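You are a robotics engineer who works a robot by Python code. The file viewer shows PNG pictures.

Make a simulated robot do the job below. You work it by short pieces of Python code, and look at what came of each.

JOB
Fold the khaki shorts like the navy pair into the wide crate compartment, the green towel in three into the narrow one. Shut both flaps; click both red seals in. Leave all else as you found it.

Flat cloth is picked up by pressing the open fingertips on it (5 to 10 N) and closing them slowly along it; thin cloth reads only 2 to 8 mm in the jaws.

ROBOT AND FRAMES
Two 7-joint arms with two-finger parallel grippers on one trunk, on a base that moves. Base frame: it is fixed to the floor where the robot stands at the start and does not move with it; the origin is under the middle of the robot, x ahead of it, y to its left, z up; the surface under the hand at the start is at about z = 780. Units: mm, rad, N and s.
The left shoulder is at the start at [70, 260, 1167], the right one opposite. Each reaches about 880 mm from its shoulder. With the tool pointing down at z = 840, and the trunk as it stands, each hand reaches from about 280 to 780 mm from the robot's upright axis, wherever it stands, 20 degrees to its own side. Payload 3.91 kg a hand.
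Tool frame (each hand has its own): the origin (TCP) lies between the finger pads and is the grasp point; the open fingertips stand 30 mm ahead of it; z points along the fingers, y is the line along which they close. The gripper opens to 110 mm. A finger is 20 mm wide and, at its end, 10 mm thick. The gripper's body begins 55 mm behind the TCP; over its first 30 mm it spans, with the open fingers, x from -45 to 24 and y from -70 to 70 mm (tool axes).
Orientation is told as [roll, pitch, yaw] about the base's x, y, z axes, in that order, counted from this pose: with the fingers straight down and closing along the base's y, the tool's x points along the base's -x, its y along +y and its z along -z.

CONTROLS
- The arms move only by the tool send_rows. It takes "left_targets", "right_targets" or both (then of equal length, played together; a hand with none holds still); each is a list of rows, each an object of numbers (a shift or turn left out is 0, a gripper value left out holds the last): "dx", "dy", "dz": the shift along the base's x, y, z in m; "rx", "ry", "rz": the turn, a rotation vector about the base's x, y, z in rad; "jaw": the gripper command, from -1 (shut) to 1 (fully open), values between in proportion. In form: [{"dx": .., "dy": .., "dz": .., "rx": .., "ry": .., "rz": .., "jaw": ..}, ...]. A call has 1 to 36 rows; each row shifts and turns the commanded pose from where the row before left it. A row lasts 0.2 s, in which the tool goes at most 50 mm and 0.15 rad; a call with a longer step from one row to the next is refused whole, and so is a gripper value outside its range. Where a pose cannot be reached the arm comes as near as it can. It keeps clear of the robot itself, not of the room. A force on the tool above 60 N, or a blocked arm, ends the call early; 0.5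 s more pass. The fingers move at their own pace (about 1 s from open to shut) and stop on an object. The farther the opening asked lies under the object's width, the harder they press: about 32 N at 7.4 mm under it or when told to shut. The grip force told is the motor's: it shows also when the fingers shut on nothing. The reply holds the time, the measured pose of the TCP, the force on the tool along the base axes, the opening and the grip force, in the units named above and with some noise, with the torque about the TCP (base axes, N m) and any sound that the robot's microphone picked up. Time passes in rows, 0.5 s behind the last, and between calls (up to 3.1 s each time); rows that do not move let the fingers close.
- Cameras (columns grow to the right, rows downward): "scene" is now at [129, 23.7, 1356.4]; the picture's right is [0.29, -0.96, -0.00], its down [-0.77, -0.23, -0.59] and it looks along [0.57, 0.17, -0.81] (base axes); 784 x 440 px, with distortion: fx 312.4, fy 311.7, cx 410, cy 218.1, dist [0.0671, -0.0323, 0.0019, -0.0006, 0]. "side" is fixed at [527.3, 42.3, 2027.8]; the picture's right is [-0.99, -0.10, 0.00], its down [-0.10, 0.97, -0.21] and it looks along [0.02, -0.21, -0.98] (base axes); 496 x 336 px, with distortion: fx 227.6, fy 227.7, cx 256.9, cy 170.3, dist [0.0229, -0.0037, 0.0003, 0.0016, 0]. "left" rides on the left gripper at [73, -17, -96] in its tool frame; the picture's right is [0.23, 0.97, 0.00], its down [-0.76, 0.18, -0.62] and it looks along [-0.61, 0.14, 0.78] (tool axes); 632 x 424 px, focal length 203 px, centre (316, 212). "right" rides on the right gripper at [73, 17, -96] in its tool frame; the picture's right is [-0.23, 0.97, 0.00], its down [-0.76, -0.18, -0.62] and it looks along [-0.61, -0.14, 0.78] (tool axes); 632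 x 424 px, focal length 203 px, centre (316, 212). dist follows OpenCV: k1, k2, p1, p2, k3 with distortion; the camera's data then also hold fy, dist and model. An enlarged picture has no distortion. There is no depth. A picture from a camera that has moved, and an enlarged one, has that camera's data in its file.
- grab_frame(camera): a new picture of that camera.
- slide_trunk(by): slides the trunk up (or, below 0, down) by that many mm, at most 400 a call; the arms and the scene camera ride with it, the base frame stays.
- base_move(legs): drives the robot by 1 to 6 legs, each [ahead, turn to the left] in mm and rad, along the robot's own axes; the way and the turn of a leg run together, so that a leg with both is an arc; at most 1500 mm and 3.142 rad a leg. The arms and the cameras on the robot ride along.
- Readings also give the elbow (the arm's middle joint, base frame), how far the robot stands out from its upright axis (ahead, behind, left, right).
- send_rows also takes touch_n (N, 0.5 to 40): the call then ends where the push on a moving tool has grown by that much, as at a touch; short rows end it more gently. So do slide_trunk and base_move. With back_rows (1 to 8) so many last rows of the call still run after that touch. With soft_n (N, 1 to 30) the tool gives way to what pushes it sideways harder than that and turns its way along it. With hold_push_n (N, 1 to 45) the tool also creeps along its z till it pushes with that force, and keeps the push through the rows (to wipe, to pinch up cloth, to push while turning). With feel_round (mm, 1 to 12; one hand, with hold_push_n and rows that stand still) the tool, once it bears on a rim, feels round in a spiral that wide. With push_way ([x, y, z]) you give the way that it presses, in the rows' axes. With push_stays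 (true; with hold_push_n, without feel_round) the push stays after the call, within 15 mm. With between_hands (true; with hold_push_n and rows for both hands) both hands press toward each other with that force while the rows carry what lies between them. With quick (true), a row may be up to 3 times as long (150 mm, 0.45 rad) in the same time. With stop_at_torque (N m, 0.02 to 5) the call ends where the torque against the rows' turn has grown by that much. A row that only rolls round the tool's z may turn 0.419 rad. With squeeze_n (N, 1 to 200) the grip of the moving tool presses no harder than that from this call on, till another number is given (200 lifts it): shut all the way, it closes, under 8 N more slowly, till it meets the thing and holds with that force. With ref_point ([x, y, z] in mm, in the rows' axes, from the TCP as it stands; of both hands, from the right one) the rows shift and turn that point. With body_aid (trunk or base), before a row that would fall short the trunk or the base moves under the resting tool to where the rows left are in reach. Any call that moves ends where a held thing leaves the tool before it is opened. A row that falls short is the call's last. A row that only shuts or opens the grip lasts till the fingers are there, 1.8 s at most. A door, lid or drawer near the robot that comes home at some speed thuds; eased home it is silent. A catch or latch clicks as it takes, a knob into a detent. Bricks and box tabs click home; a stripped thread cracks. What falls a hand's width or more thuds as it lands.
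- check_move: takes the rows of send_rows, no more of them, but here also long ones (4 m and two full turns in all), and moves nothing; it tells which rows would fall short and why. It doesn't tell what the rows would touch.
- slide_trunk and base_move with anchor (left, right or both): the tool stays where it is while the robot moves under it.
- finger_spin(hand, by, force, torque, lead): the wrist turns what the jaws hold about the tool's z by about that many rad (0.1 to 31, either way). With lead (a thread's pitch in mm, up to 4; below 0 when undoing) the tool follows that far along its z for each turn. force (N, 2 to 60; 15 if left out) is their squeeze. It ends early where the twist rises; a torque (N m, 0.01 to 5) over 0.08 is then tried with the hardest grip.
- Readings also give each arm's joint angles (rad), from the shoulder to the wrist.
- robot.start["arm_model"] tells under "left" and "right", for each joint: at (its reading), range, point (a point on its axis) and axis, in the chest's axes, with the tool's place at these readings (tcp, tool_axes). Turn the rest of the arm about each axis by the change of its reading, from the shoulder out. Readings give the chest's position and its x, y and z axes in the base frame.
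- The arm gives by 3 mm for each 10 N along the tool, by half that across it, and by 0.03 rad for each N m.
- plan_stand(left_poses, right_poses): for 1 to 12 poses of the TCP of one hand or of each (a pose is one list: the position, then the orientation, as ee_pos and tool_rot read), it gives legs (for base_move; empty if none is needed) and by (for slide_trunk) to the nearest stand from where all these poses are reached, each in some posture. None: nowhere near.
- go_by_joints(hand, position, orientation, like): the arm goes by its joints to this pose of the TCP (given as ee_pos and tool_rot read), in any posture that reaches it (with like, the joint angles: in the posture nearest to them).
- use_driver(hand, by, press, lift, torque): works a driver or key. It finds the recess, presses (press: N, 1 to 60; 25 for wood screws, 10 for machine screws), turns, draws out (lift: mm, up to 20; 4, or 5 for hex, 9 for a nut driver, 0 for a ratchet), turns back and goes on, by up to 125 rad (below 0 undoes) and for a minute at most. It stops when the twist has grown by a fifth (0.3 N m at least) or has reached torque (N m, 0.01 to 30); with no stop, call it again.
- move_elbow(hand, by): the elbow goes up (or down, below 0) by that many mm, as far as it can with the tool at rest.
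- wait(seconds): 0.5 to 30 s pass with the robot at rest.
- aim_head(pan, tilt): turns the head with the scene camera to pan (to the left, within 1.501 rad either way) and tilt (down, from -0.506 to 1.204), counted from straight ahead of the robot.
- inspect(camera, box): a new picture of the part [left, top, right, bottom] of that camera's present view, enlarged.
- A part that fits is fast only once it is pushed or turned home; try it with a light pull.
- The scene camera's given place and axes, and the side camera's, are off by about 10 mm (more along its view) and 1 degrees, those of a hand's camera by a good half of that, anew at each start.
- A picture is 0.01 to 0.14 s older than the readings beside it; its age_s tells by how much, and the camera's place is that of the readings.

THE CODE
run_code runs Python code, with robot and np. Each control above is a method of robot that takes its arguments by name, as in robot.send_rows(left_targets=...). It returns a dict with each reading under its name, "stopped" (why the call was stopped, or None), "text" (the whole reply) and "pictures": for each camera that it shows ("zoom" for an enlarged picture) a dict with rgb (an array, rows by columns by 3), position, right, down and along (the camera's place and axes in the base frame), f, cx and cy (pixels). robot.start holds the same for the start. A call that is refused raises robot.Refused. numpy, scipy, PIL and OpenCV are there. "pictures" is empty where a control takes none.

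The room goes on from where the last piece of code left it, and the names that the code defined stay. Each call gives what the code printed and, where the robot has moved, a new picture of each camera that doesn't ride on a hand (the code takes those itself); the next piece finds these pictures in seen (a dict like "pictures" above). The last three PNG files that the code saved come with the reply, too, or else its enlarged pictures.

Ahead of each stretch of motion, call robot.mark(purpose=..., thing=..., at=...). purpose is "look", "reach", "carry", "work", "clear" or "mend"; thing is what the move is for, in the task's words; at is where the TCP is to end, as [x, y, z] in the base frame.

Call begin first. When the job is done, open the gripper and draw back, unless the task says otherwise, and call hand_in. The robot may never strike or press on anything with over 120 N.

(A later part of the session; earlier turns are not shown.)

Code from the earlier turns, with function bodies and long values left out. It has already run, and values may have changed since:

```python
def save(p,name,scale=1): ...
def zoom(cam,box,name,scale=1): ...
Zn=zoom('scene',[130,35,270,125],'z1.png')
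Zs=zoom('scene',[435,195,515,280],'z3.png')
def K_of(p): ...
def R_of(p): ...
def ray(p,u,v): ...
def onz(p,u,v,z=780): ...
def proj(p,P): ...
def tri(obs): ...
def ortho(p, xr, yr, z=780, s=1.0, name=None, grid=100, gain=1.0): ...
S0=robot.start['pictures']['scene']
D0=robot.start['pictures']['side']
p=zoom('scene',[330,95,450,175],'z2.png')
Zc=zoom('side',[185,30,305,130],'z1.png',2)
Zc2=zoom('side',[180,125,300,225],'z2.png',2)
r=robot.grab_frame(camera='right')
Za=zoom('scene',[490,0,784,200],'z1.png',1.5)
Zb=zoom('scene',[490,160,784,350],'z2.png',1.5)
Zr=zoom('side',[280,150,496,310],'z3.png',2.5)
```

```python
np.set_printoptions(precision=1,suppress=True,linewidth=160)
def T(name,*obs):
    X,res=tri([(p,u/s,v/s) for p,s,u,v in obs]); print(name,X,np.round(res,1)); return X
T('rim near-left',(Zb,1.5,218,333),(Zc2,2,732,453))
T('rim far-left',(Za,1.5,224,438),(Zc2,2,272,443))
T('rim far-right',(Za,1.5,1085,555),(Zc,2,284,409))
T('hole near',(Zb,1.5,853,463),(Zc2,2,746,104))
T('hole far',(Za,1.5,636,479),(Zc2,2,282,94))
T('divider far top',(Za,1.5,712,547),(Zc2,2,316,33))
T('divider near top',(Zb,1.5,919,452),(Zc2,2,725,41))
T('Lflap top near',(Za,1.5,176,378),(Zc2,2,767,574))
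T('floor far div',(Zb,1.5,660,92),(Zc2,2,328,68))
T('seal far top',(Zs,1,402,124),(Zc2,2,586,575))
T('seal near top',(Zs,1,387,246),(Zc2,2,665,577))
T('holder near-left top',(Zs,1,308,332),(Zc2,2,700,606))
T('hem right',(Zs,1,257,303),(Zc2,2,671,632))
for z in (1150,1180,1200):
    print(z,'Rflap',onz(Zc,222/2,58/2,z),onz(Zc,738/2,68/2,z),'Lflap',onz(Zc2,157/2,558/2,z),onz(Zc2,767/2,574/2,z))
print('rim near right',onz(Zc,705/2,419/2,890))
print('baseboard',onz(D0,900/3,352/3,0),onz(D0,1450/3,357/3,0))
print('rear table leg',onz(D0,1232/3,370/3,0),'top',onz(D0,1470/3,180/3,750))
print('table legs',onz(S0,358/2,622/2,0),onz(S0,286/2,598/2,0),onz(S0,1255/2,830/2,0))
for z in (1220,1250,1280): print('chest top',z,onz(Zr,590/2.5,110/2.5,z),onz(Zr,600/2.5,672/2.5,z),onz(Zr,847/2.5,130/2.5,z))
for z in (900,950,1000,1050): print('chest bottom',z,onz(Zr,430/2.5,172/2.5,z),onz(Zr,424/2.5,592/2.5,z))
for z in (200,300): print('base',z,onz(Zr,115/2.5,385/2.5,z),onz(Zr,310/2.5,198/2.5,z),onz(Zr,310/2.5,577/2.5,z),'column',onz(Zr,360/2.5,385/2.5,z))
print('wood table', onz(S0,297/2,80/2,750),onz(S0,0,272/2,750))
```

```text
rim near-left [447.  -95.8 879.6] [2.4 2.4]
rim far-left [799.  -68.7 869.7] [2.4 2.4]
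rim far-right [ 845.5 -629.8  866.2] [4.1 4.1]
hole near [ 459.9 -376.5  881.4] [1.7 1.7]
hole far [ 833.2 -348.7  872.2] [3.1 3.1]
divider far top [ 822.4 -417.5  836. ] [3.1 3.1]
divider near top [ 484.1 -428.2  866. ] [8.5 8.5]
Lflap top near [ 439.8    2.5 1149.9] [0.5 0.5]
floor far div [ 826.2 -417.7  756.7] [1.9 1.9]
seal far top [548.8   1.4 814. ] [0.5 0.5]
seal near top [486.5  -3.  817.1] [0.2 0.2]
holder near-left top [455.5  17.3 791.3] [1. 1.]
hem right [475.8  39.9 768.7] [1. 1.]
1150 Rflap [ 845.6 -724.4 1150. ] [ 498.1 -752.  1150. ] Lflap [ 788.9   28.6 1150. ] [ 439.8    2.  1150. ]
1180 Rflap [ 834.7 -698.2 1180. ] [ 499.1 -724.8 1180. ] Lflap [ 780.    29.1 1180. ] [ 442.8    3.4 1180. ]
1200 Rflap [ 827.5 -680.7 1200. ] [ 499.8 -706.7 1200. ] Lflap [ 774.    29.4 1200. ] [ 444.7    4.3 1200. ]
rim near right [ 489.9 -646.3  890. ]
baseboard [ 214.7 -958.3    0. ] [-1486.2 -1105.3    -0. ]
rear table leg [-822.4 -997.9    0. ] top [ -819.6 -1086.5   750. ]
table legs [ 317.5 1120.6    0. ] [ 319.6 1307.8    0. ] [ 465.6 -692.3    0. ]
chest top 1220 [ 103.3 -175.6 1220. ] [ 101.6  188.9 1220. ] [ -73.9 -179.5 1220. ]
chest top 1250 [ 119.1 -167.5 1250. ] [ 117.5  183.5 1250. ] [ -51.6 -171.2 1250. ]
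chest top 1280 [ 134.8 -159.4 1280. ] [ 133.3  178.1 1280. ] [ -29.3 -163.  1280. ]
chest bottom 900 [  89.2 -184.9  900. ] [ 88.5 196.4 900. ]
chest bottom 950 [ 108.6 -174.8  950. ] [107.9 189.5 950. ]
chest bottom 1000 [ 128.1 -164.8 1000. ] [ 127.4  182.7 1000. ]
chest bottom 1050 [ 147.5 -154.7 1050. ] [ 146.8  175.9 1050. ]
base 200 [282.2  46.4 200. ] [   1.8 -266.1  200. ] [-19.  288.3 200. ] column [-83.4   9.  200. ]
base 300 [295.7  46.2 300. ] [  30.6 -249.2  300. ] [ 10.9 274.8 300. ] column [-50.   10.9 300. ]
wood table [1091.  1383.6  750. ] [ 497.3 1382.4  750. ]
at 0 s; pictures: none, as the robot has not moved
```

```python
from scipy.spatial.transform import Rotation as Rot, Slerp
from scipy.optimize import least_squares
AM=robot.start['arm_model']
R0T=np.diag([-1.,1,-1])
def rpy2R(o): return Rot.from_euler('xyz',o).as_matrix()@R0T
def R2rpy(R): return Rot.from_matrix(R@R0T.T).as_euler('xyz')
def rodr(a,t):
    K=np.array([[0,-a[2],a[1]],[a[2],0,-a[0]],[-a[1],a[0],0]]); return np.eye(3)+np.sin(t)*K+(1-np.cos(t))*K@K
MM={h:dict(at=np.array(AM[h]['at']),P=np.array(AM[h]['point']),A=np.array([np.array(a)/np.linalg.norm(a) for a in AM[h]['axis']]),tcp=np.array(AM[h]['tcp']),R=Rot.from_matrix(np.array(AM[h]['tool_axes']).T).as_matrix(),rng=np.array(AM[h]['range'])) for h in AM}
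def fk(h,q):
    m=MM[h];R=np.eye(3);t=np.zeros(3);P=[];A=[]
    for i in range(7):
        p=R@m['P'][i]+t;a=R@m['A'][i];P.append(p);A.append(a)
        Q=rodr(a,q[i]-m['at'][i]);R=Q@R;t=Q@(t-p)+p
    return R@m['tcp']+t,R@m['R'],np.array(P),np.array(A)
def ik(h,p,R,q0,iters=60,qref=None):
    m=MM[h];q=np.array(q0,float);lo=m['rng'][:,0]+0.04;hi=m['rng'][:,1]-0.04
    for it in range(iters):
        x,Rx,P,A=fk(h,q)
        e=np.r_[(p-x)/300,Rot.from_matrix(R@Rx.T).as_rotvec()]
        if np.linalg.norm(e)<1e-3: break
        J=np.vstack([np.cross(A,x-P).T/300,A.T])
        w=np.ones(7)
        for k in range(2):
            Jw=J*w; dq=w*(Jw.T@np.linalg.solve(Jw@Jw.T+0.003*np.eye(6),e))
            blk=((q<=lo+1e-6)&(dq<0))|((q>=hi-1e-6)&(dq>0))
            if not blk.any():break
            w[blk]=0
        dq*=min(1,0.3/np.abs(dq).max()); q=np.clip(q+dq,lo,hi)
    x,Rx,P,A=fk(h,q)
    return q,np.linalg.norm(p-x),np.linalg.norm(Rot.from_matrix(R@Rx.T).as_rotvec())
def Rz(a): return Rot.from_rotvec([0,0,a]).as_matrix()
def Ry(a): return Rot.from_rotvec([0,a,0]).as_matrix()
def Rx(a): return Rot.from_rotvec([a,0,0]).as_matrix()
for h in ('left','right'):
    for q in (np.zeros(7),MM[h]['at']):
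        x,R,P,A=fk(h,q);print(h,x);print(P);print(np.round(A,2).tolist())
import time
t=time.time();print(ik('left',np.array([600,100,-350.]),R0T,MM['left']['at']),time.time()-t)
r=robot.check_move(left_targets=[{'dx':0.18,'dy':-0.25,'dz':-0.15}],right_targets=[{'dx':-0.1,'dy':0.5,'dz':-0.2}])
print(r)
```

```text
left [  69.8  260.1 -877.9]
[[  69.8  187.8    0.1]
 [  69.8  260.2    0.1]
 [  69.8  260.1 -113.4]
 [ 100.8  260.1 -378.3]
 [  69.8  260.2 -610.4]
 [  69.8  260.1 -687.9]
 [  69.8  260.1 -742.9]]
[[0.0, -1.0, 0.0], [1.0, 0.0, 0.0], [-0.0, -0.0, 1.0], [0.0, -1.0, -0.0], [1.0, 0.0, 0.0], [0.0, -1.0, -0.0], [-0.0, -0.0, 1.0]]
left [ 523.1  362.5 -204.4]
[[ 69.8 187.8   0.1]
 [ 69.8 260.2   0.1]
 [142.8 337.5  39.9]
 [336.7 499.7 124.8]
 [504.5 349.9  59.8]
 [523.1 362.8 -14.4]
 [523.1 362.7 -69.4]]
[[0.0, -1.0, 0.0], [-0.48, 0.0, 0.88], [-0.64, -0.68, -0.35], [0.03, 0.43, -0.9], [-0.79, -0.55, -0.29], [-0.57, 0.82, -0.0], [-0.0, 0.0, 1.0]]
right [  69.8 -260.2 -877.9]
[[  69.8 -187.7    0.1]
 [  69.8 -260.1    0.1]
 [  69.8 -260.2 -113.4]
 [ 100.8 -260.1 -378.3]
 [  69.8 -260.2 -610.3]
 [  69.8 -260.2 -687.9]
 [  69.8 -260.3 -742.9]]
[[0.0, -1.0, 0.0], [-1.0, 0.0, -0.0], [0.0, -0.0, -1.0], [-0.0, -1.0, 0.0], [-1.0, -0.0, 0.0], [0.0, -1.0, 0.0], [0.0, -0.0, -1.0]]
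right [ 406.  -468.7 -154.2]
[[  69.8 -187.7    0.1]
 [  69.8 -260.1    0.1]
 [  98.9 -354.5   56. ]
 [ 196.7 -568.3  181.9]
 [ 385.  -450.3  108.2]
 [ 405.8 -468.8   35.8]
 [ 405.9 -468.8  -19.2]]
[[0.0, -1.0, 0.0], [-0.89, 0.0, 0.46], [0.26, -0.83, 0.49], [0.01, 0.51, 0.86], [0.7, -0.62, 0.36], [0.67, 0.75, 0.0], [0.0, 0.0, -1.0]]
(array([ 1.7,  0.1, -2.2,  1.2, -1.1,  0.3,  2.8]), np.float64(0.10866580439115671), np.float64(0.00039118827221145606)) 0.0017809867858886719
{'stopped': None, 'text': 'left hand would fall short: row 1 (row 1: joint 3 at its end (1 is at the shoulder); short by 18.0 mm and 0.0 rad; another posture of the arm reaches the last pose; with body_aid the robot looks for a place from which the rows are in reach)\nright hand would fall short: row 1 (row 1: joint 2, 7 at its end (1 is at the shoulder); short by 381.0 mm and 0.0 rad; another posture of the arm reaches the last pose; with body_aid the robot looks for a place from which the rows are in reach)', 'left hand would fall short': 'row 1 (row 1: joint 3 at its end (1 is at the shoulder); short by 18.0 mm and 0.0 rad; another posture of the arm reaches the last pose; with body_aid the robot looks for a place from which the rows are in reach)', 'right hand would fall short': 'row 1 (row 1: joint 2, 7 at its end (1 is at the shoulder); short by 381.0 mm and 0.0 rad; another posture of the arm reaches the last pose; with body_aid the robot looks for a place from which the rows are in reach)', 'pictures': {}}
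at 0 s; pictures: scene, side
```

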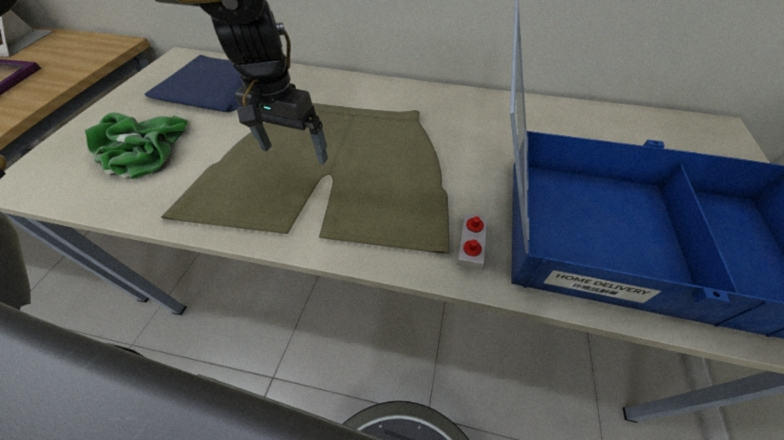

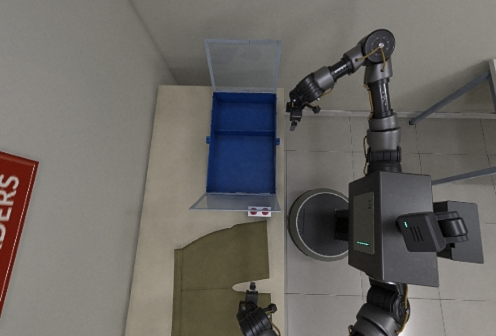

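```python
def spheres(h,q):
    x,R,P,A=fk(h,q)
    S=[]
    for t in np.linspace(0.0,1,7): S.append(np.r_[P[1]+(P[3]-P[1])*t,56])
    for t in np.linspace(0.25,1,4): S.append(np.r_[P[3]+(P[4]-P[3])*t,48])
    S.append(np.r_[P[5],52]);S.append(np.r_[P[6],45])
    sy=-17 if h=='left' else 17
    for c,r in (((-10,-42,-75),36),((-10,42,-75),36),((-10,0,-90),42),((75,sy,-100),26),((0,0,-25),25),((0,0,12),18)):
        S.append(np.r_[x+R@np.array(c,float),r])
    return np.array(S)
def dbox(S,lo,hi):
    d=np.maximum(np.maximum(np.array(lo)-S[:,:3],S[:,:3]-np.array(hi)),0); return np.linalg.norm(d,axis=1)-S[:,3]
def dself(S):
    a=dbox(S[2:],(-70,-183,-225),(118,183,75)).min()
    b=dbox(S[2:],(-30,-70,75),(150,70,300)).min()
    return min(a,b)
def dpair(S1,S2):
    return (np.linalg.norm(S1[:,None,:3]-S2[None,:,:3],axis=2)-S1[:,None,3]-S2[None,:,3]).min()
def toChest(st,p,R):
    Q=Rz(st[2]); return Q.T@(np.array(p,float)-np.array([st[0],st[1],st[3]])),Q.T@R
def toWorld(st,S):
    W=S.copy(); W[:,:3]=S[:,:3]@Rz(st[2]).T+np.array([st[0],st[1],st[3]]); return W
TH=0.078
CR0=np.array([447.,-96,0])  # crate outer near-left corner
def denv(W,flaps=True):
    C=W.copy(); C[:,:3]=(W[:,:3]-CR0)@Rz(TH)
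    d={}
    d['table']=dbox(C[:-2],(-62,-620,740),(700,1270,780)).min()
    d['crate']=min(dbox(C,lo,hi).min() for lo,hi in (((0,-565,780),(5,0,888)),((350,-565,780),(355,0,888)),((0,-5,780),(355,0,888)),((0,-565,780),(355,-560,888)),((0,-350,780),(355,-345,865))))
    if flaps:
        for nm,y0,a in (('lflap',0,-0.36),('rflap',-565,0.36)):
            F=C.copy(); F[:,:3]=(C[:,:3]-np.array([0,y0,890]))@Rx(a)
            d[nm]=dbox(F,(0,-4,0),(355,4,285)).min()
    d['wall']=min((C[:,1]+840-C[:,3]).min(),(720-C[:,0]-C[:,3]).min())
    return d
def jmargin(h,q):
    r=MM[h]['rng']; return np.minimum(q-r[:,0],r[:,1]-q)
def cost(h,q):
    m=jmargin(h,q); c=np.sum(np.maximum(0.45-m,0)**2)
    return c
def ikopt(h,p,R,q0,n=6,step=0.12,extra=None):
    q,e,ea=ik(h,p,R,q0)
    if e>2 or ea>0.02: return q,e,ea
    def C(q):
        S=spheres(h,q); c=cost(h,q)+(max(60-dself(S),0)/80)**2
        if extra: c+=extra(S)
        return c
    c0=C(q)
    for i in range(n):
        if c0<1e-4: break
        x,Rr,P,A=fk(h,q); J=np.vstack([np.cross(A,x-P).T/300,A.T]); nv=np.linalg.svd(J)[2][-1]
        best=None
        for s in (1,-1):
            q2,e2,ea2=ik(h,p,R,q+s*step*nv,iters=8)
            if e2<2 and ea2<0.02:
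                c=C(q2)
                if c<c0-1e-5: best=(q2,e2,ea2);c0=c
        if best is None: break
        q,e,ea=best
    return q,e,ea
SEEDS=[np.array(s,float) for s in ([1.7,0.4,-2.2,1.3,-1.1,0.3,2.0],[0.6,0.3,-0.3,1.3,-0.3,-1.6,0.],[1.0,0.7,-1.0,1.5,-1.0,-1.0,1.0])]
def sd(h,s):
    s=s.copy()
    if h=='right': s[2]*=1; 
    return s
for h,p in (('left',[600,150,-357]),('right',[600,-150,-357]),('right',[300,200,-357]),('left',[700,-100,-357])):
    for s in SEEDS:
        q,e,ea=ikopt(h,np.array(p,float),R0T,s,n=20)
        print(h,p,np.round(q,2).tolist(),round(e,1),round(ea,2),'elbow',fk(h,q)[2][3],'self',round(dself(spheres(h,q))))
```

```text
left [600, 150, -357] [1.63, 0.19, -2.1, 1.26, -1.09, 0.21, 2.68] 0.0 0.0 elbow [446.9 303.8   7.1] self 64
left [600, 150, -357] [0.64, -0.12, -0.16, 1.35, -0.0, -1.97, 0.21] 19.1 0.04 elbow [ 317.8  208.5 -282.7] self 13
left [600, 150, -357] [1.62, 0.19, -2.08, 1.25, -1.11, 0.2, 2.67] 0.0 0.0 elbow [446.8 304.9   4.5] self 64
right [600, -150, -357] [1.63, 0.19, -2.1, 1.26, -1.09, 0.21, 2.68] 0.0 0.0 elbow [ 446.9 -303.9    7.2] self 64
right [600, -150, -357] [0.64, -0.12, -0.16, 1.35, 0.0, -1.97, 0.2] 19.1 0.03 elbow [ 317.9 -208.6 -282.6] self 13
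right [600, -150, -357] [1.62, 0.19, -2.08, 1.26, -1.11, 0.2, 2.67] 0.0 0.0 elbow [ 446.8 -305.     4.6] self 64
right [300, 200, -357] [1.11, -0.36, -1.51, 1.25, -1.43, -0.39, 2.96] 68.1 0.26 elbow [ 377.5  -97.4 -151.5] self 3
right [300, 200, -357] [0.35, -0.36, -1.26, 1.6, 0.46, -1.97, 0.87] 36.4 0.13 elbow [ 197.   -98.8 -319.2] self -41
right [300, 200, -357] [1.11, -0.36, -1.51, 1.25, -1.43, -0.39, 2.96] 68.1 0.26 elbow [ 377.5  -97.4 -151.5] self 3
left [700, -100, -357] [1.6, -0.36, -2.53, 0.63, -0.67, 0.69, 2.96] 63.5 0.17 elbow [417.9 109.7 -16.6] self 17
left [700, -100, -357] [1.11, -0.36, -0.12, 0.43, -0.54, -1.56, 1.03] 77.0 0.12 elbow [ 399.5  122.9 -128.6] self 13
left [700, -100, -357] [1.19, -0.36, -0.21, 0.26, -0.65, -1.39, 1.1] 65.4 0.09 elbow [ 408.   120.4 -101. ] self 15
at 0 s; pictures: none, as the robot has not moved
```

```python
rng=np.random.default_rng(0)
SEEDS=[np.array(s,float) for s in ([1.7,0.4,-2.2,1.3,-1.1,0.3,2.0],[0.6,0.3,-0.3,1.3,-0.3,-1.6,0.],[1.9,0.0,-2.4,1.8,-0.8,0.3,0.5],[1.0,0.7,-1.5,2.0,-1.0,0,1.0])]
def reach_free_yaw(h,p,Rt):
    m=MM[h]; old=m['rng'].copy(); m['rng'][6]=[-20,20]
    best=None
    for s in SEEDS:
        q,e,ea=ikopt(h,np.array(p,float),Rt,s,n=4)
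        if e<2 and ea<0.02:
            d=dself(spheres(h,q))
            if d>0: best=q;break
    m['rng'][:]=old
    return best
t=time.time()
for dz,tilt in ((-357,0),(-480,0),(-357,0.5)):
    print('dz',dz,'tilt fwd',tilt,' y from 700 to -400 step 50; left hand')
    for x in range(850,100,-50):
        row=''
        for y in range(700,-401,-50):
            q=reach_free_yaw('left',[x,y,dz],Ry(-tilt)@R0T)
            row+=('.' if y else ':') if q is None else ('#' if y else '0')
        print('%4d'%x,row)
print(time.time()-t)
```

```text
dz -357 tilt fwd 0  y from 700 to -400 step 50; left hand
 850 ..............:........
 800 ..............:........
 750 ..............:........
 700 .....#########:........
 650 ..############0........
 600 .#############0........
 550 ##############0#.......
 500 ##############0##......
 450 ##############0##......
 400 ##############0##......
 350 ##############0##......
 300 ########...###0##......
 250 ######......##0#.......
 200 #####........#0........
 150 #####.........:........
dz -480 tilt fwd 0  y from 700 to -400 step 50; left hand
 850 ..............:........
 800 ..............:........
 750 ..............:........
 700 ..............:........
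 650 ....##########:........
 600 ..############0#.......
 550 .#############0#.......
 500 ##############0#.......
 450 ##############0##......
 400 ##############0##......
 350 ##############0##......
 300 ##############0##......
 250 ##############0#.......
 200 ##############0#.......
 150 ##############0#.......
dz -357 tilt fwd 0.5  y from 700 to -400 step 50; left hand
 850 ..............:........
 800 ......#######.:........
 750 ...###########0........
 700 .#############0##......
 650 ##############0##......
 600 ##############0##......
 550 ##############0##......
 500 ##############0##......
 450 ##############0##......
 400 ##############0##......
 350 #######....##.:........
 300 ######........:........
 250 #####.........:........
 200 #####.........:........
 150 #####.........:........
31.033626079559326
at 0 s; pictures: none, as the robot has not moved
```

```python
SO=np.array([432.,350]);SA=0.145
def sh(u,v,z): return np.r_[SO+Rz(SA)[:2,:2]@np.array([u,v]),z]
def tool(yaw,tiltvec=(0,0,0)): return Rot.from_rotvec(tiltvec).as_matrix()@Rz(yaw)@R0T
def track(seq,qs,verbose=False,flaps=True,n=2):
    # seq: list of (stand,{hand:(p,R)})
    qs={h:np.array(q) for h,q in qs.items()}; out=[]
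    for st,ps in seq:
        rec={}; SS={}
        for h in qs:
            if h in ps:
                p,R=toChest(st,*ps[h]); qs[h],e,ea=ikopt(h,p,R,qs[h],n=n)
            else: e=ea=0
            S=spheres(h,qs[h]);SS[h]=S; de=denv(toWorld(st,S),flaps); k=min(de,key=de.get)
            rec[h]=dict(e=e+200*ea,jm=jmargin(h,qs[h]).min(),j=int(jmargin(h,qs[h]).argmin())+1,self=dself(S),env=de[k],what=k,q=qs[h].copy())
        rec['pair']=dpair(SS['left'],SS['right']) if len(SS)==2 else 999
        out.append(rec)
        if verbose: print(' | '.join('%s e%.0f j%d %.2f self%.0f %s%.0f q%s'%(h[0],rec[h]['e'],rec[h]['j'],rec[h]['jm'],rec[h]['self'],rec[h]['what'],rec[h]['env'],np.round(rec[h]['q'],1)) for h in qs),'pair %.0f'%rec['pair'])
    return out,qs
def score(out):
    s=9e9
    for r in out:
        for h in ('left','right'):
            if h in r: s=min(s,(r[h]['jm']*300-r[h]['e']*3),r[h]['self']*1.5,r[h]['env']*2)
        s=min(s,r['pair']*1.5)
    return s
U=np.array([np.cos(SA),np.sin(SA),0]);V=np.array([-np.sin(SA),np.cos(SA),0])
def foldpose(t,tl0,tl1,tr0,hl=115,hr=170):
    a=np.pi*t; c=np.cos(a); s=np.sin(a)
    pl=sh(458,12+143*c,812+hl*s); pr=sh(38,12+268*c,812+hr*s)
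    Rl=tool(SA-np.pi,-V*(tl0+(tl1-tl0)*t)); Rr=tool(SA+np.pi,V*tr0*(1-t))
    return {'left':(pl,Rl),'right':(pr,Rr)}
def mkseq(P):
    x,y,h,Z,ah,tn,tm,tl0,tl1,tr0=P
    seq=[]
    for t in np.linspace(0,tm,3): seq.append(((x,y,h,Z),foldpose(t,tl0,tl1,tr0)))
    for f in (0.5,1):
        hh=h+tn*f/2; st=(x+ah*f*np.cos(hh),y+ah*f*np.sin(hh),h+tn*f,Z); seq.append((st,foldpose(tm,tl0,tl1,tr0)))
    for t in np.linspace(tm,1,4)[1:]: seq.append((st,foldpose(t,tl0,tl1,tr0)))
    return seq
Q0={'left':np.array([1.7,0.2,-2.1,1.3,-1.1,0.3,-0.4]),'right':np.array([1.7,0.0,-2.1,1.8,-1.1,0.3,-0.4])}
P=np.array([140,620,-0.1,1200,60,-0.4,0.4,0.3,0.6,0.0]); sc=np.array([25,30,0.06,30,30,0.07,0.05,0.08,0.08,0.08])
lo=np.array([0,400,-0.7,1100,0,-0.8,0.25,0,0,-0.3]);hi=np.array([250,850,0.4,1400,150,0,0.6,0.45,0.7,0.4])
best=score(track(mkseq(P),Q0)[0]);t=time.time();k=0
while time.time()-t<45:
    k+=1
    P2=np.clip(P+sc*rng.normal(size=10)*(rng.random(10)<0.5),lo,hi); s=score(track(mkseq(P2),Q0)[0])
    if s>best: best=s;P=P2
print(k,best,np.round(P,2).tolist()); o=track(mkseq(P),Q0,True)
```

```text
340 11.618168513199596 [149.46, 576.21, -0.14, 1249.94, 28.78, -0.62, 0.47, 0.37, 0.7, 0.12]
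l e0 j2 0.23 self29 table62 q[ 1.3 -0.2 -2.1  0.5 -0.9 -0.  -0.5] | r e0 j2 0.04 self9 table72 q[ 1.3 -0.4 -2.   1.6 -1.3 -0.2  0.2] pair 27
l e0 j2 0.24 self31 table136 q[ 1.4 -0.2 -1.9  0.6 -1.1 -0.2 -0.5] | r e0 j2 0.19 self28 table186 q[ 1.6 -0.2 -1.9  2.1 -1.3 -0.   0.4] pair 56
l e0 j2 0.06 self13 table170 q[ 1.2 -0.3 -0.8  0.4 -0.4 -1.2 -1.8] | r e0 j4 0.11 self67 lflap205 q[ 1.9  0.3 -2.   2.4 -1.1  0.   0.2] pair 139
l e0 j6 0.35 self43 table170 q[ 0.9  0.1 -0.4  1.1 -1.  -1.7 -1.3] | r e0 j5 0.34 self42 lflap203 q[ 1.9 -0.  -1.9  2.1 -1.1  0.1 -0. ] pair 166
l e0 j6 0.07 self46 table110 q[ 0.5  0.2  0.2  1.7 -0.9 -1.9 -1.7] | r e0 j2 0.10 self17 lflap201 q[ 1.8 -0.3 -1.8  1.9 -1.2  0.2 -0.3] pair 127
l e0 j6 0.23 self58 table147 q[ 0.7  0.3 -0.2  1.4 -0.7 -1.8 -1.5] | r e0 j2 0.36 self41 lflap168 q[ 1.8 -0.  -2.   1.8 -1.1  0.2 -0.7] pair 169
l e0 j6 0.47 self62 table111 q[ 0.8  0.3 -0.6  1.1 -0.6 -1.5 -1.3] | r e0 j5 0.41 self56 lflap76 q[ 1.7  0.1 -2.1  1.5 -1.1  0.1 -1. ] pair 183
l e0 j2 0.65 self59 table47 q[ 1.   0.2 -1.   0.8 -0.6 -1.3 -1.1] | r e0 j5 0.41 self57 lflap34 q[ 1.5  0.1 -2.1  1.3 -1.1  0.  -1.3] pair 190
at 0 s; pictures: none, as the robot has not moved
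```

```python
UH,UW=50,452
def foldpose2(tw,th,tl,tr,hl=105,hr=150):
    pl=sh(UW,12+143*np.cos(np.pi*tw),812+hl*np.sin(np.pi*tw)); pr=sh(UH,12+268*np.cos(np.pi*th),812+hr*np.sin(np.pi*th))
    return {'left':(pl,tool(SA-np.pi,-V*tl)),'right':(pr,tool(SA+np.pi,V*tr))}
def mkseq(P):
    x,y,h,Z,ah,tn,tw,th,tl0,tlm,tl1,tr0=P
    seq=[]
    for f in (0,.5,1): seq.append(((x,y,h,Z),foldpose2(tw*f,th*f,tl0+(tlm-tl0)*f,tr0)))
    for f in (0.5,1):
        hh=h+tn*f/2; st=(x+ah*f*np.cos(hh),y+ah*f*np.sin(hh),h+tn*f,Z); seq.append((st,foldpose2(tw,th,tlm,tr0)))
    for f in (.5,1): seq.append((st,foldpose2(tw+(1-tw)*f,th+(1-th)*f,tlm+(tl1-tlm)*f,tr0*(1-f))))
    return seq
def coldist(st):
    c=np.array([[-65,125,0],[-65,-125,0],[-260,125,0],[-260,-125,0.]])@Rz(st[2]).T+np.array([st[0],st[1],0])
    return (-62-((c-CR0)@Rz(TH))[:,0]).min()
def sc2(P):
    seq=mkseq(P); out=track(seq,Q0,n=1)[0]
    v=[coldist(seq[-1][0])]
    for r in out:
        for h in ('left','right'): v+= [r[h]['jm']*250-r[h]['e']*3,r[h]['self']*1.5,r[h]['env']*2,(r[h]['q'][3]-0.25)*200]
        v.append(r['pair']*1.2)
    v=np.array(v); return -10*np.log(np.exp(-np.clip(v,-500,500)/10).sum())
P=np.array([120,660,-0.22,1230,130,-0.42,0.36,0.45,0.35,0.55,0.45,0.05]); sc=np.array([15,20,0.04,20,20,0.05,0.04,0.04,0.05,0.06,0.06,0.06])
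lo=np.array([0,400,-0.7,1100,0,-0.8,0.2,0.3,0,0,0,-0.2]);hi=np.array([250,850,0.4,1400,220,0,0.6,0.6,0.45,0.7,0.65,0.35])
best=sc2(P);t=time.time();k=0;print(best)
while time.time()-t<55:
    k+=1
    P2=np.clip(P+sc*rng.normal(size=12)*(rng.random(12)<0.4),lo,hi)
    if abs(P2[7]-P2[6])>0.14: continue
    s=sc2(P2)
    if s>best: best=s;P=P2
print(k,best,np.round(P,2).tolist()); o=track(mkseq(P),Q0,True); print(mkseq(P)[-1][0],coldist(mkseq(P)[-1][0]))
```

```text
-127.36959333905938
1219 16.728660310115263 [153.57, 701.93, -0.39, 1129.38, 92.51, -0.38, 0.29, 0.43, 0.23, 0.45, 0.52, 0.1]
l e0 j5 0.33 self46 table67 q[ 1.6 -0.  -2.2  0.8 -1.1  0.2 -0.1] | r e0 j2 0.13 self22 table72 q[ 1.7 -0.3 -1.9  2.  -1.2  0.1  0.1] pair 83
l e0 j5 0.29 self44 table110 q[ 1.7 -0.  -2.1  0.9 -1.2  0.1 -0.1] | r e0 j5 0.28 self34 table165 q[ 1.9 -0.1 -1.8  2.2 -1.2  0.3  0.1] pair 126
l e0 j2 0.22 self31 table143 q[ 1.7 -0.2 -2.2  0.7 -1.2  0.2 -0.1] | r e0 j4 0.32 self63 table218 q[ 2.1  0.3 -2.   2.2 -1.1  0.4 -0.2] pair 137
l e0 j5 0.25 self64 table143 q[ 1.9  0.2 -2.2  1.4 -1.2 -0.   0.3] | r e0 j4 0.36 self43 table218 q[ 2.1  0.1 -1.9  2.2 -1.1  0.4 -0.2] pair 151
l e0 j5 0.22 self88 table143 q[ 2.   0.5 -2.3  1.9 -1.3 -0.1  0.7] | r e0 j5 0.25 self28 lflap210 q[ 2.  -0.1 -1.7  2.1 -1.2  0.4 -0.3] pair 156
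l e0 j5 0.23 self60 table152 q[ 1.9  0.2 -2.3  1.3 -1.2  0.1  0.4] | r e0 j5 0.38 self60 lflap143 q[ 2.1  0.2 -2.1  1.8 -1.1  0.4 -1. ] pair 182
l e0 j3 0.25 self36 table56 q[ 1.6 -0.1 -2.3  0.5 -1.2  0.1  0.1] | r e0 j5 0.38 self73 lflap62 q[ 1.7  0.3 -2.1  1.4 -1.1  0.2 -1.3] pair 193
(np.float64(230.84755122053082), np.float64(651.0662865373396), np.float64(-0.7740198373567759), np.float64(1129.381654373726)) 44.00683555356734
at 0 s; pictures: none, as the robot has not moved
```

```python
def legpose(st,leg,f=1.0):
    a,t=leg[0]*f,leg[1]*f; x,y,h=st[:3]
    if abs(t)<1e-6: return (x+a*np.cos(h),y+a*np.sin(h),h)+tuple(st[3:])
    r=a/t; return (x+r*(np.sin(h+t)-np.sin(h)),y-r*(np.cos(h+t)-np.cos(h)),h+t)+tuple(st[3:])
LEGS=np.array([[317,1120],[320,1308],[465,-692],[-822,-998]],float)
def route_clear(st,legs,S,flaps=True,n=9,detail=False):
    res=[]
    for L in legs:
        for f in np.linspace(0,1,n)[1:]:
            s=legpose(st,L,f); W=toWorld(s,S); d=denv(W,flaps)
            d['col']=coldist(s)+30; d['legs']=np.linalg.norm(LEGS-np.array(s[:2]),axis=1).min()-310
            d['wood']=dbox(W,(250,1370,0),(1150,2200,1300)).min()
            k=min(d,key=d.get); res.append((d[k],k,np.round(s,2)))
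        st=legpose(st,L)
    if detail: return res
    return min(r[0] for r in res)
def plan_route(st,goal,S,nl=3,want=70,tries=300,flaps=True,T=25):
    cands=[];t0=time.time()
    for i in range(tries):
        z0=np.c_[rng.uniform(-600,900,nl),rng.uniform(-1.8,1.8,nl)]
        free=z0.ravel()
        def res(z):
            s=st
            for L in z.reshape(nl,2): s=legpose(s,L)
            return np.r_[s[0]-goal[0],s[1]-goal[1],(s[2]-goal[2])*500,(z-free)*np.tile([1,400],nl)*1e-3]
        z=least_squares(res,free,x_scale=np.tile([400,1],nl),max_nfev=30).x
        if np.abs(res(z)[:3]).max()>1: continue
        L=z.reshape(nl,2); c=np.sum(np.hypot(L[:,0],L[:,1]*350)); cands.append((c,L))
    cands.sort(key=lambda a:a[0]); out=[]
    for c,L in cands:
        d=route_clear(st,L,S,flaps)
        out.append((c+max(want-d,0)*30,c,d,L))
        if time.time()-t0>T: break
    out.sort(key=lambda a:a[0])
    for o in out[:4]: print(round(o[1]),round(o[2]),np.round(o[3],2).tolist())
    return out[0][3]
def state(r):
    global CUR
    CUR=r; return r
state(robot.start)
def stand(r=None):
    r=r or CUR; c=r['chest position']; ax=r['chest axes'][0]; return (c[0],c[1],float(np.arctan2(ax[1],ax[0])),c[2])
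def curq(h): return np.array(CUR[h+'_joint angles'])
def curS(): return np.vstack([spheres(h,curq(h)) for h in ('left','right')])
P1167=P.copy();P1167[3]=1167; print(sc2(P1167)); track(mkseq(P1167),Q0,True)
legs=plan_route(stand(),(154,700,-0.39),curS(),tries=800)
```

```text
10.441005974725655
l e0 j2 0.35 self43 table67 q[ 1.6 -0.  -2.2  0.7 -1.1  0.2 -0.2] | r e0 j2 0.12 self22 table72 q[ 1.6 -0.3 -1.9  1.9 -1.2 -0.   0.1] pair 81
l e0 j5 0.33 self43 table110 q[ 1.6 -0.  -2.2  0.8 -1.1  0.1 -0.1] | r e0 j5 0.30 self35 table165 q[ 1.8 -0.1 -1.8  2.1 -1.2  0.2  0.1] pair 122
l e0 j2 0.21 self31 table143 q[ 1.6 -0.2 -2.1  0.6 -1.2  0.1 -0.1] | r e0 j4 0.32 self63 table218 q[ 2.1  0.3 -2.   2.2 -1.1  0.3 -0.2] pair 144
l e0 j5 0.23 self67 table143 q[ 1.8  0.2 -2.1  1.4 -1.2 -0.1  0.3] | r e0 j5 0.34 self46 table218 q[ 2.   0.1 -1.9  2.2 -1.1  0.3 -0.2] pair 157
l e0 j3 0.24 self89 table143 q[ 1.9  0.5 -2.3  1.9 -1.2 -0.2  0.7] | r e0 j5 0.27 self29 lflap213 q[ 2.  -0.1 -1.8  2.1 -1.2  0.3 -0.3] pair 160
l e0 j5 0.26 self61 table152 q[ 1.8  0.2 -2.3  1.3 -1.2  0.   0.5] | r e0 j3 0.40 self60 lflap143 q[ 2.   0.2 -2.2  1.8 -1.   0.3 -1. ] pair 185
l e0 j3 0.12 self31 table56 q[ 1.5 -0.2 -2.4  0.4 -1.1  0.2  0.1] | r e0 j3 0.39 self72 lflap60 q[ 1.7  0.3 -2.2  1.4 -1.   0.2 -1.4] pair 188
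2268 66 [[-532.86, 1.04], [744.08, 0.48], [537.13, -1.92]]
2404 84 [[-480.96, 1.04], [397.62, 0.95], [975.48, -2.38]]
2463 72 [[-685.82, 0.99], [835.73, 0.42], [566.1, -1.8]]
2216 59 [[-502.02, 0.77], [671.6, 0.88], [560.42, -2.04]]
at 0 s; pictures: none, as the robot has not moved
```

```python
stA=(154,700,-0.39,1167)
pr,Rr=toChest(stA,sh(UH,255,985),tool(SA+np.pi))
qR,e,ea=ikopt('right',pr,Rr,Q0['right'],n=20); print(pr,R2rpy(Rr),np.round(qR,2).tolist(),e,fk('right',qR)[2][3])
q0=curq('right')
for f in np.linspace(0,1,11):
    q=q0+(qR-q0)*f; S=spheres('right',q); d=denv(toWorld(stand(),S)); x,R,Pq,A=fk('right',q)
    print(round(f,1),x+[0,0,1167],'z axis',np.round(R[:,2],2).tolist(),'elbow',Pq[3],{k:round(v) for k,v in d.items()},round(dself(S)))
Sx=np.vstack([spheres('left',curq('left')),spheres('right',qR)])
legs=plan_route(stand(),(154,700,-0.39),Sx,tries=600,T=15)
for L in ([[0,1.354],[717,0],[0,-1.744]],[[0,1.55],[560,0],[230,-1.94]]):
    print(min(route_clear(stand(),np.array(L,float),Sx,detail=True),key=lambda a:a[0]))
```

```text
[ 303.2   26.8 -182. ] [ 0.   0.  -2.6] [2.04, -0.14, -1.68, 2.19, -1.15, 0.28, 0.26] 0.027132113727896902 [ 401.  -176.1  165.5]
0.0 [ 406.  -469.  1012.9] z axis [0.0, 0.0, -1.0] elbow [ 196.7 -568.3  181.9] {'table': 272, 'crate': 115, 'lflap': 341, 'rflap': 183, 'wall': 333} 124
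0.1 [ 378.5 -491.9  992.9] z axis [0.08, 0.17, -0.98] elbow [ 130.6 -612.5  127.7] {'table': 247, 'crate': 117, 'lflap': 374, 'rflap': 159, 'wall': 294} 139
0.2 [ 371.  -469.5  957.8] z axis [0.15, 0.37, -0.92] elbow [  99.6 -635.5   48.5] {'table': 202, 'crate': 100, 'lflap': 359, 'rflap': 158, 'wall': 273} 146
0.3 [ 385.5 -406.9  930.3] z axis [0.17, 0.57, -0.81] elbow [ 111.3 -635.8  -35.4] {'table': 161, 'crate': 71, 'lflap': 290, 'rflap': 179, 'wall': 272} 146
0.4 [ 409.4 -315.6  926.5] z axis [0.13, 0.73, -0.68] elbow [ 162.6 -613.5 -102.9] {'table': 150, 'crate': 42, 'lflap': 194, 'rflap': 217, 'wall': 290} 139
0.5 [ 423.4 -211.2  948.5] z axis [0.01, 0.82, -0.58] elbow [ 240.5 -570.3 -136.8] {'table': 147, 'crate': 44, 'lflap': 97, 'rflap': 225, 'wall': 327} 125
0.6 [ 413.7 -110.6  983.8] z axis [-0.15, 0.82, -0.55] elbow [ 325.8 -509.2 -128.5] {'table': 170, 'crate': 69, 'lflap': 27, 'rflap': 196, 'wall': 381} 108
0.7 [ 379.6  -29.  1013.1] z axis [-0.29, 0.72, -0.63] elbow [ 397.5 -434.3  -80. ] {'table': 211, 'crate': 104, 'lflap': -8, 'rflap': 236, 'wall': 450} 92
0.8 [ 335.6   22.9 1021.2] z axis [-0.33, 0.54, -0.78] elbow [ 438.5 -350.4   -2.5] {'table': 251, 'crate': 149, 'lflap': -4, 'rflap': 330, 'wall': 531} 75
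0.9 [ 303.9   40.8 1006.9] z axis [-0.23, 0.28, -0.93] elbow [ 439.6 -262.7   85.9] {'table': 256, 'crate': 196, 'lflap': 22, 'rflap': 442, 'wall': 618} 52
1.0 [303.2  26.8 985. ] z axis [0.0, 0.0, -1.0] elbow [ 401.  -176.1  165.5] {'table': 251, 'crate': 189, 'lflap': 65, 'rflap': 539, 'wall': 650} 23
2105 67 [[-210.25, 1.76], [638.07, -0.23], [448.47, -1.93]]
2224 79 [[-201.48, 0.79], [322.82, 1.54], [815.83, -2.72]]
2272 75 [[-64.92, 1.56], [264.62, 0.9], [853.59, -2.85]]
1964 58 [[-177.11, 1.4], [612.87, 0.28], [389.87, -2.07]]
(np.float64(-18.872273307356863), 'wood', array([ 154.4,  700.1,    0.7, 1167. ]))
(np.float64(47.02914751519302), 'wood', array([  65.4,  656.5,    0.6, 1167. ]))
at 0 s; pictures: none, as the robot has not moved
```

```python
def show(r,hands=('left','right')):
    state(r)
    print('t',r['time_s'],'stopped:',r['stopped'],'stand',np.round(stand(r),3).tolist(),'odo',r.get('robot x, y, heading'))
    for h in hands:
        print(' ',h,r[h+'_ee_pos'],r[h+'_tool_rot'],'F',r[h+'_force'],'w',r[h+'_gripper_width'],'g',r[h+'_grip_force'],'q',r[h+'_joint angles'])
    known=set(robot.start.keys())
    for k in r:
        if k not in known: print('  ',k,':',r[k])
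    return r
L=np.array([[-532.86, 1.04], [744.08, 0.48], [537.13, -1.92]])
for d in route_clear(stand(),L,curS(),detail=True)[::2]: print(round(d[0]),d[1],d[2].tolist())
robot.mark(purpose='reach',thing='khaki shorts',at=[440,610,985])
r=show(robot.base_move(legs=L[:2].tolist())); print(r['text'])
```

```text
117 crate [-66.22, -4.42, 0.13, 1167.0]
136 crate [-194.6, -38.57, 0.39, 1167.0]
178 crate [-309.88, -104.58, 0.65, 1167.0]
203 lflap [-404.31, -198.0, 0.91, 1167.0]
158 lflap [-397.02, -171.52, 1.1, 1167.0]
194 lflap [-322.78, -1.08, 1.22, 1167.0]
265 lflap [-269.47, 177.03, 1.34, 1167.0]
272 table [-237.87, 360.23, 1.46, 1167.0]
272 table [-218.98, 518.93, 1.28, 1167.0]
255 wood [-151.66, 633.62, 0.8, 1167.0]
78 wood [-38.98, 704.27, 0.32, 1167.0]
116 lflap [93.6, 714.9, -0.16, 1167.0]
t 7.4 stopped: None stand [-223.6, 460.3, 1.521, 1167.0] odo [-222.3, 461.7, 1.524]
  left [-559.0, 1001.1, 962.5] [-0.002, 0.0, 1.52] F [0.1, 0.3, -0.3] w 109.9 g 0.1 q [2.068, 0.75, -2.197, 1.777, -1.23, 0.295, 2.534]
  right [264.7, 842.4, 1012.8] [0.0, 0.0, 1.522] F [0.2, -0.4, 0.0] w 109.9 g 0.2 q [-0.48, 2.159, 0.393, 2.082, -1.166, 0.368, 2.412]
   cut short : leg 1
time_s: 7.4
left_ee_pos: [-559.0, 1001.1, 962.5]
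left_tool_rot: [-0.002, 0.0, 1.52]
left_force: [0.1, 0.3, -0.3]
left_torque: [-0.04, 0.02, 0.0]
left_gripper_width: 109.9
left_grip_force: 0.1
left_joint angles: [2.068, 0.75, -2.197, 1.777, -1.23, 0.295, 2.534]
left_elbow: [-706.0, 822.0, 1291.0]
right_ee_pos: [264.7, 842.4, 1012.8]
right_tool_rot: [0.0, 0.0, 1.522]
right_force: [0.2, -0.4, 0.0]
right_torque: [0.05, 0.01, 0.0]
right_gripper_width: 109.9
right_grip_force: 0.2
right_joint angles: [-0.48, 2.159, 0.393, 2.082, -1.166, 0.368, 2.412]
right_elbow: [354.0, 629.0, 1349.0]
trunk travel left (down, up): [-677.0, 263.0]
robot x, y, heading: [-222.3, 461.7, 1.524]
stands out: [580.0, 280.0, 580.0, 650.0]
chest position: [-223.6, 460.3, 1167.0]
chest axes: [[0.0502, 0.9987, 0.0002], [-0.9987, 0.0502, 0.0], [0.0, -0.0002, 1.0]]
head pan, tilt: [0.293, 0.939]
cut short: leg 1
at 7 s; pictures: scene, side
```

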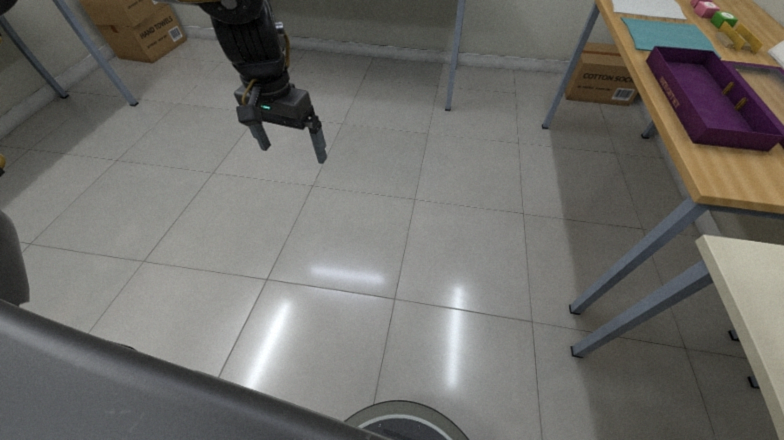

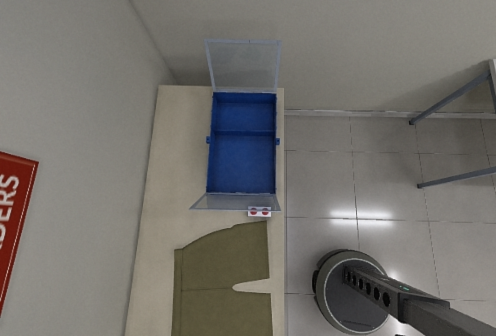

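```python
st=stand()
f=lambda z:np.r_[np.array(legpose(st,z)[:2])-[154,700],(legpose(st,z)[2]+0.39)*600]
z=least_squares(f,[537,-1.92]).x; print(z,legpose(st,z),route_clear(st,[z],curS()))
r=show(robot.base_move(legs=[z.tolist()]))
S1=robot.grab_frame(camera='scene')['pictures']['scene']; save(S1,'s1.png',2)
L1=robot.grab_frame(camera='left')['pictures']['left']; save(L1,'l1.png',2)
```

```text
[523.3  -1.9] (np.float64(154.06899149172077), np.float64(699.8912483316183), np.float64(-0.3899199973746621), 1167.0) 67.25013806165248
t 12.9 stopped: None stand [151.1, 700.8, -0.381, 1167.0] odo [153.3, 703.7, -0.383]
  left [771.4, 842.3, 962.2] [-0.002, 0.0, -0.382] F [-0.3, 0.2, -0.1] w 109.9 g 0.0 q [2.066, 0.75, -2.196, 1.777, -1.232, 0.295, 2.534]
  right [353.9, 115.2, 1012.5] [0.0, 0.0, -0.381] F [0.1, -0.1, -0.2] w 109.9 g 0.1 q [-0.482, 2.161, 0.393, 2.082, -1.164, 0.368, 2.414]
   cut short : leg 1
at 13 s; pictures: scene, side, s1.png, l1.png
```

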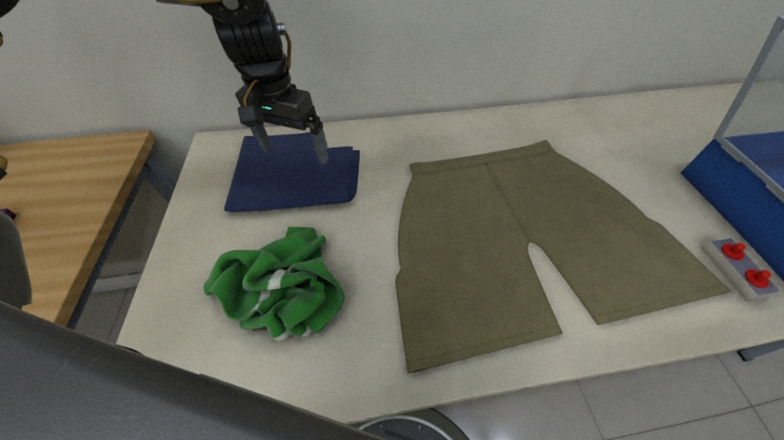

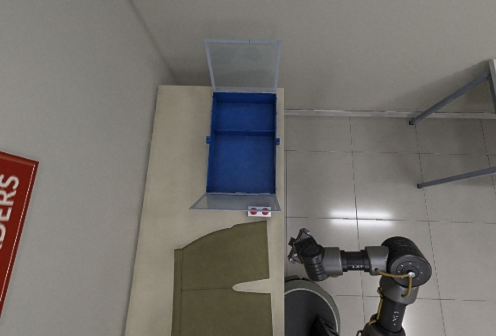

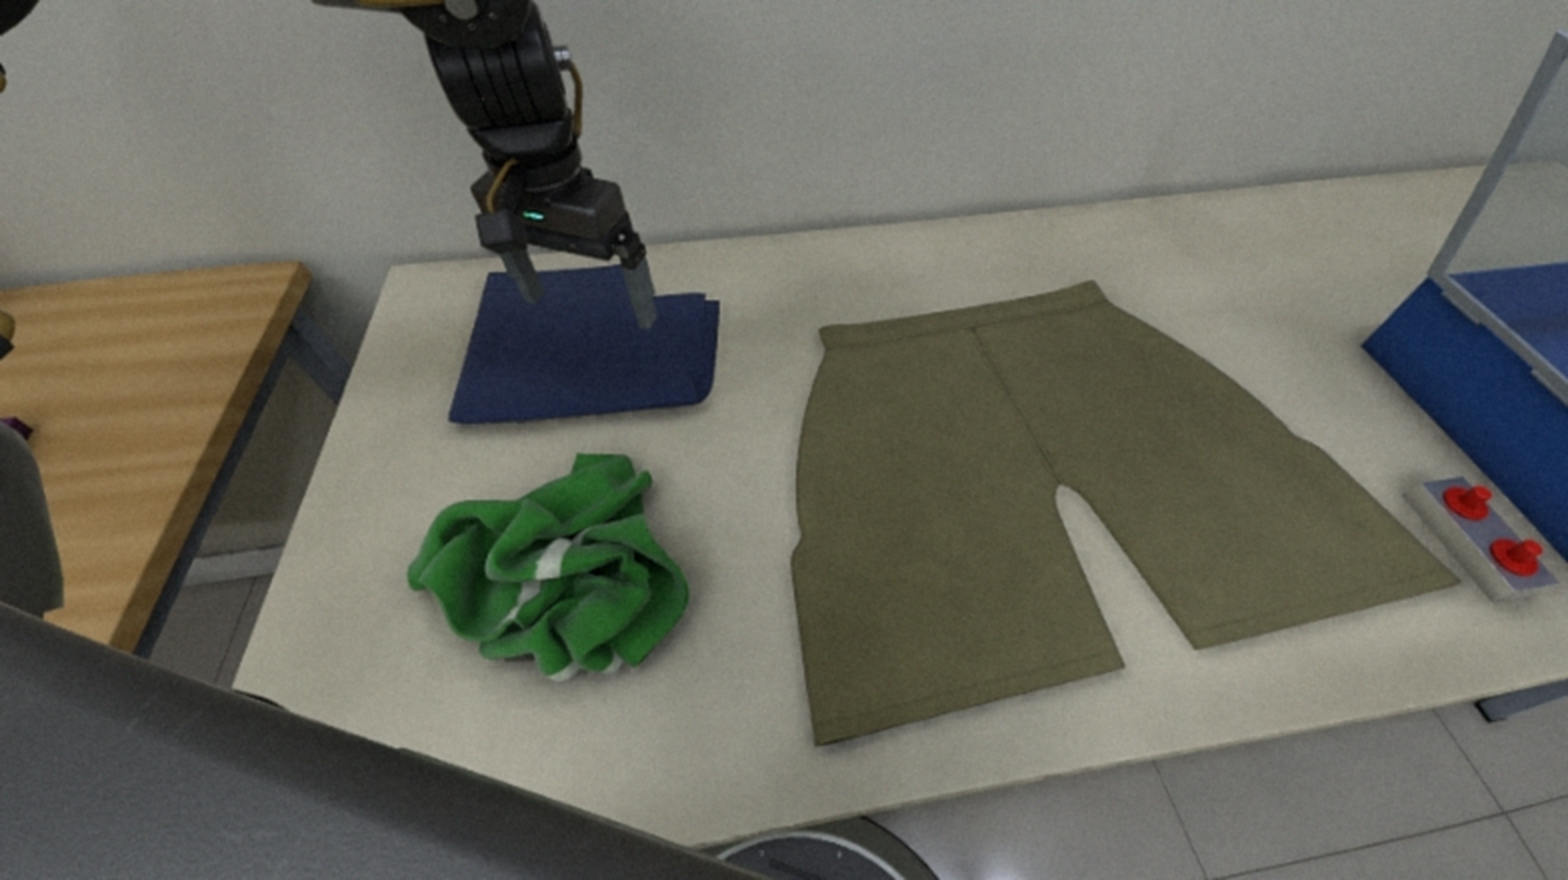

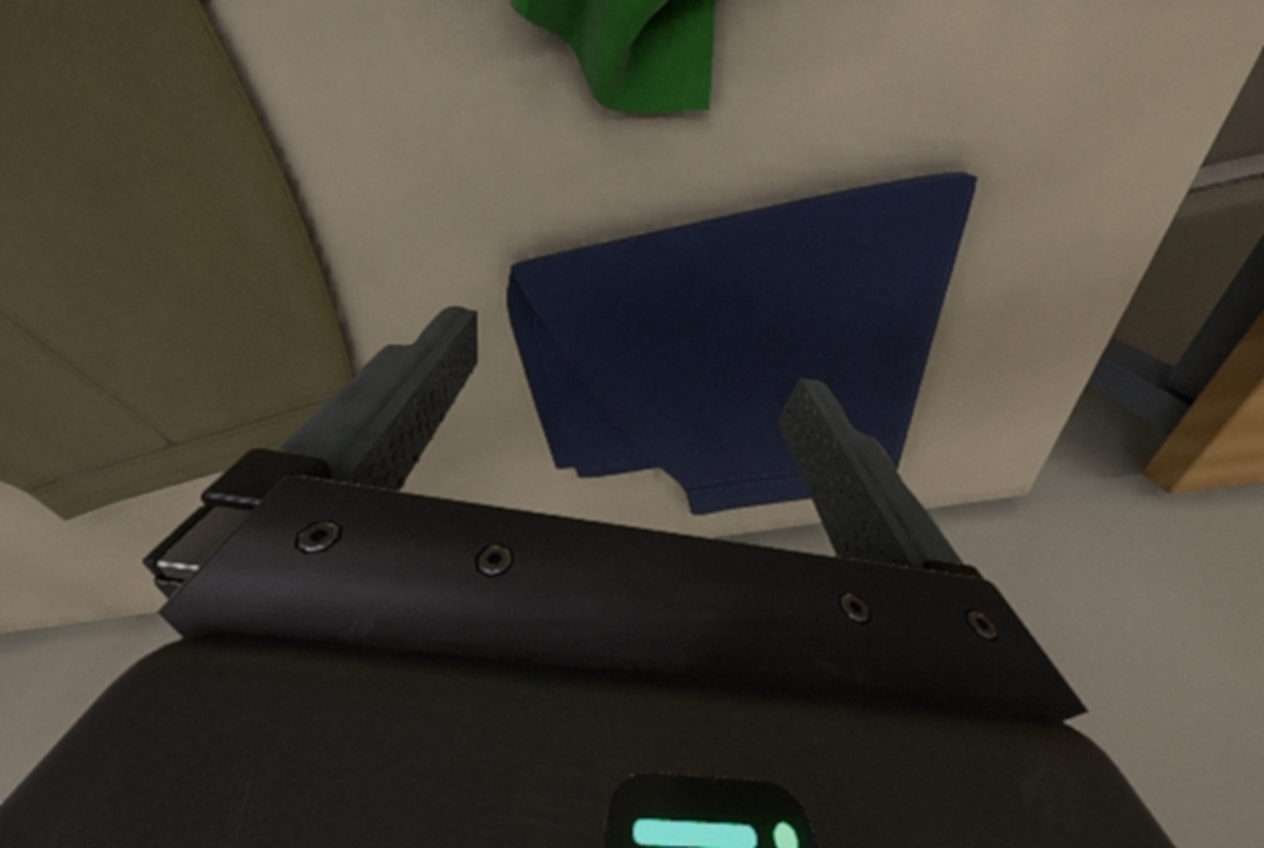

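```python
p=robot.inspect(camera='left',box=[235,70,505,270])['pictures']['zoom']; Zn2=p
ortho(p,(700,1060),(700,1130),788,2.2,'o1.png',50,gain=3.2)
Zt1=zoom('scene',[195,215,355,345],'z2.png',1.8)
Zsh=zoom('scene',[385,130,745,380],'z3.png',2)
```

```text
at 13 s; pictures: o1.png, z2.png, z3.png
```

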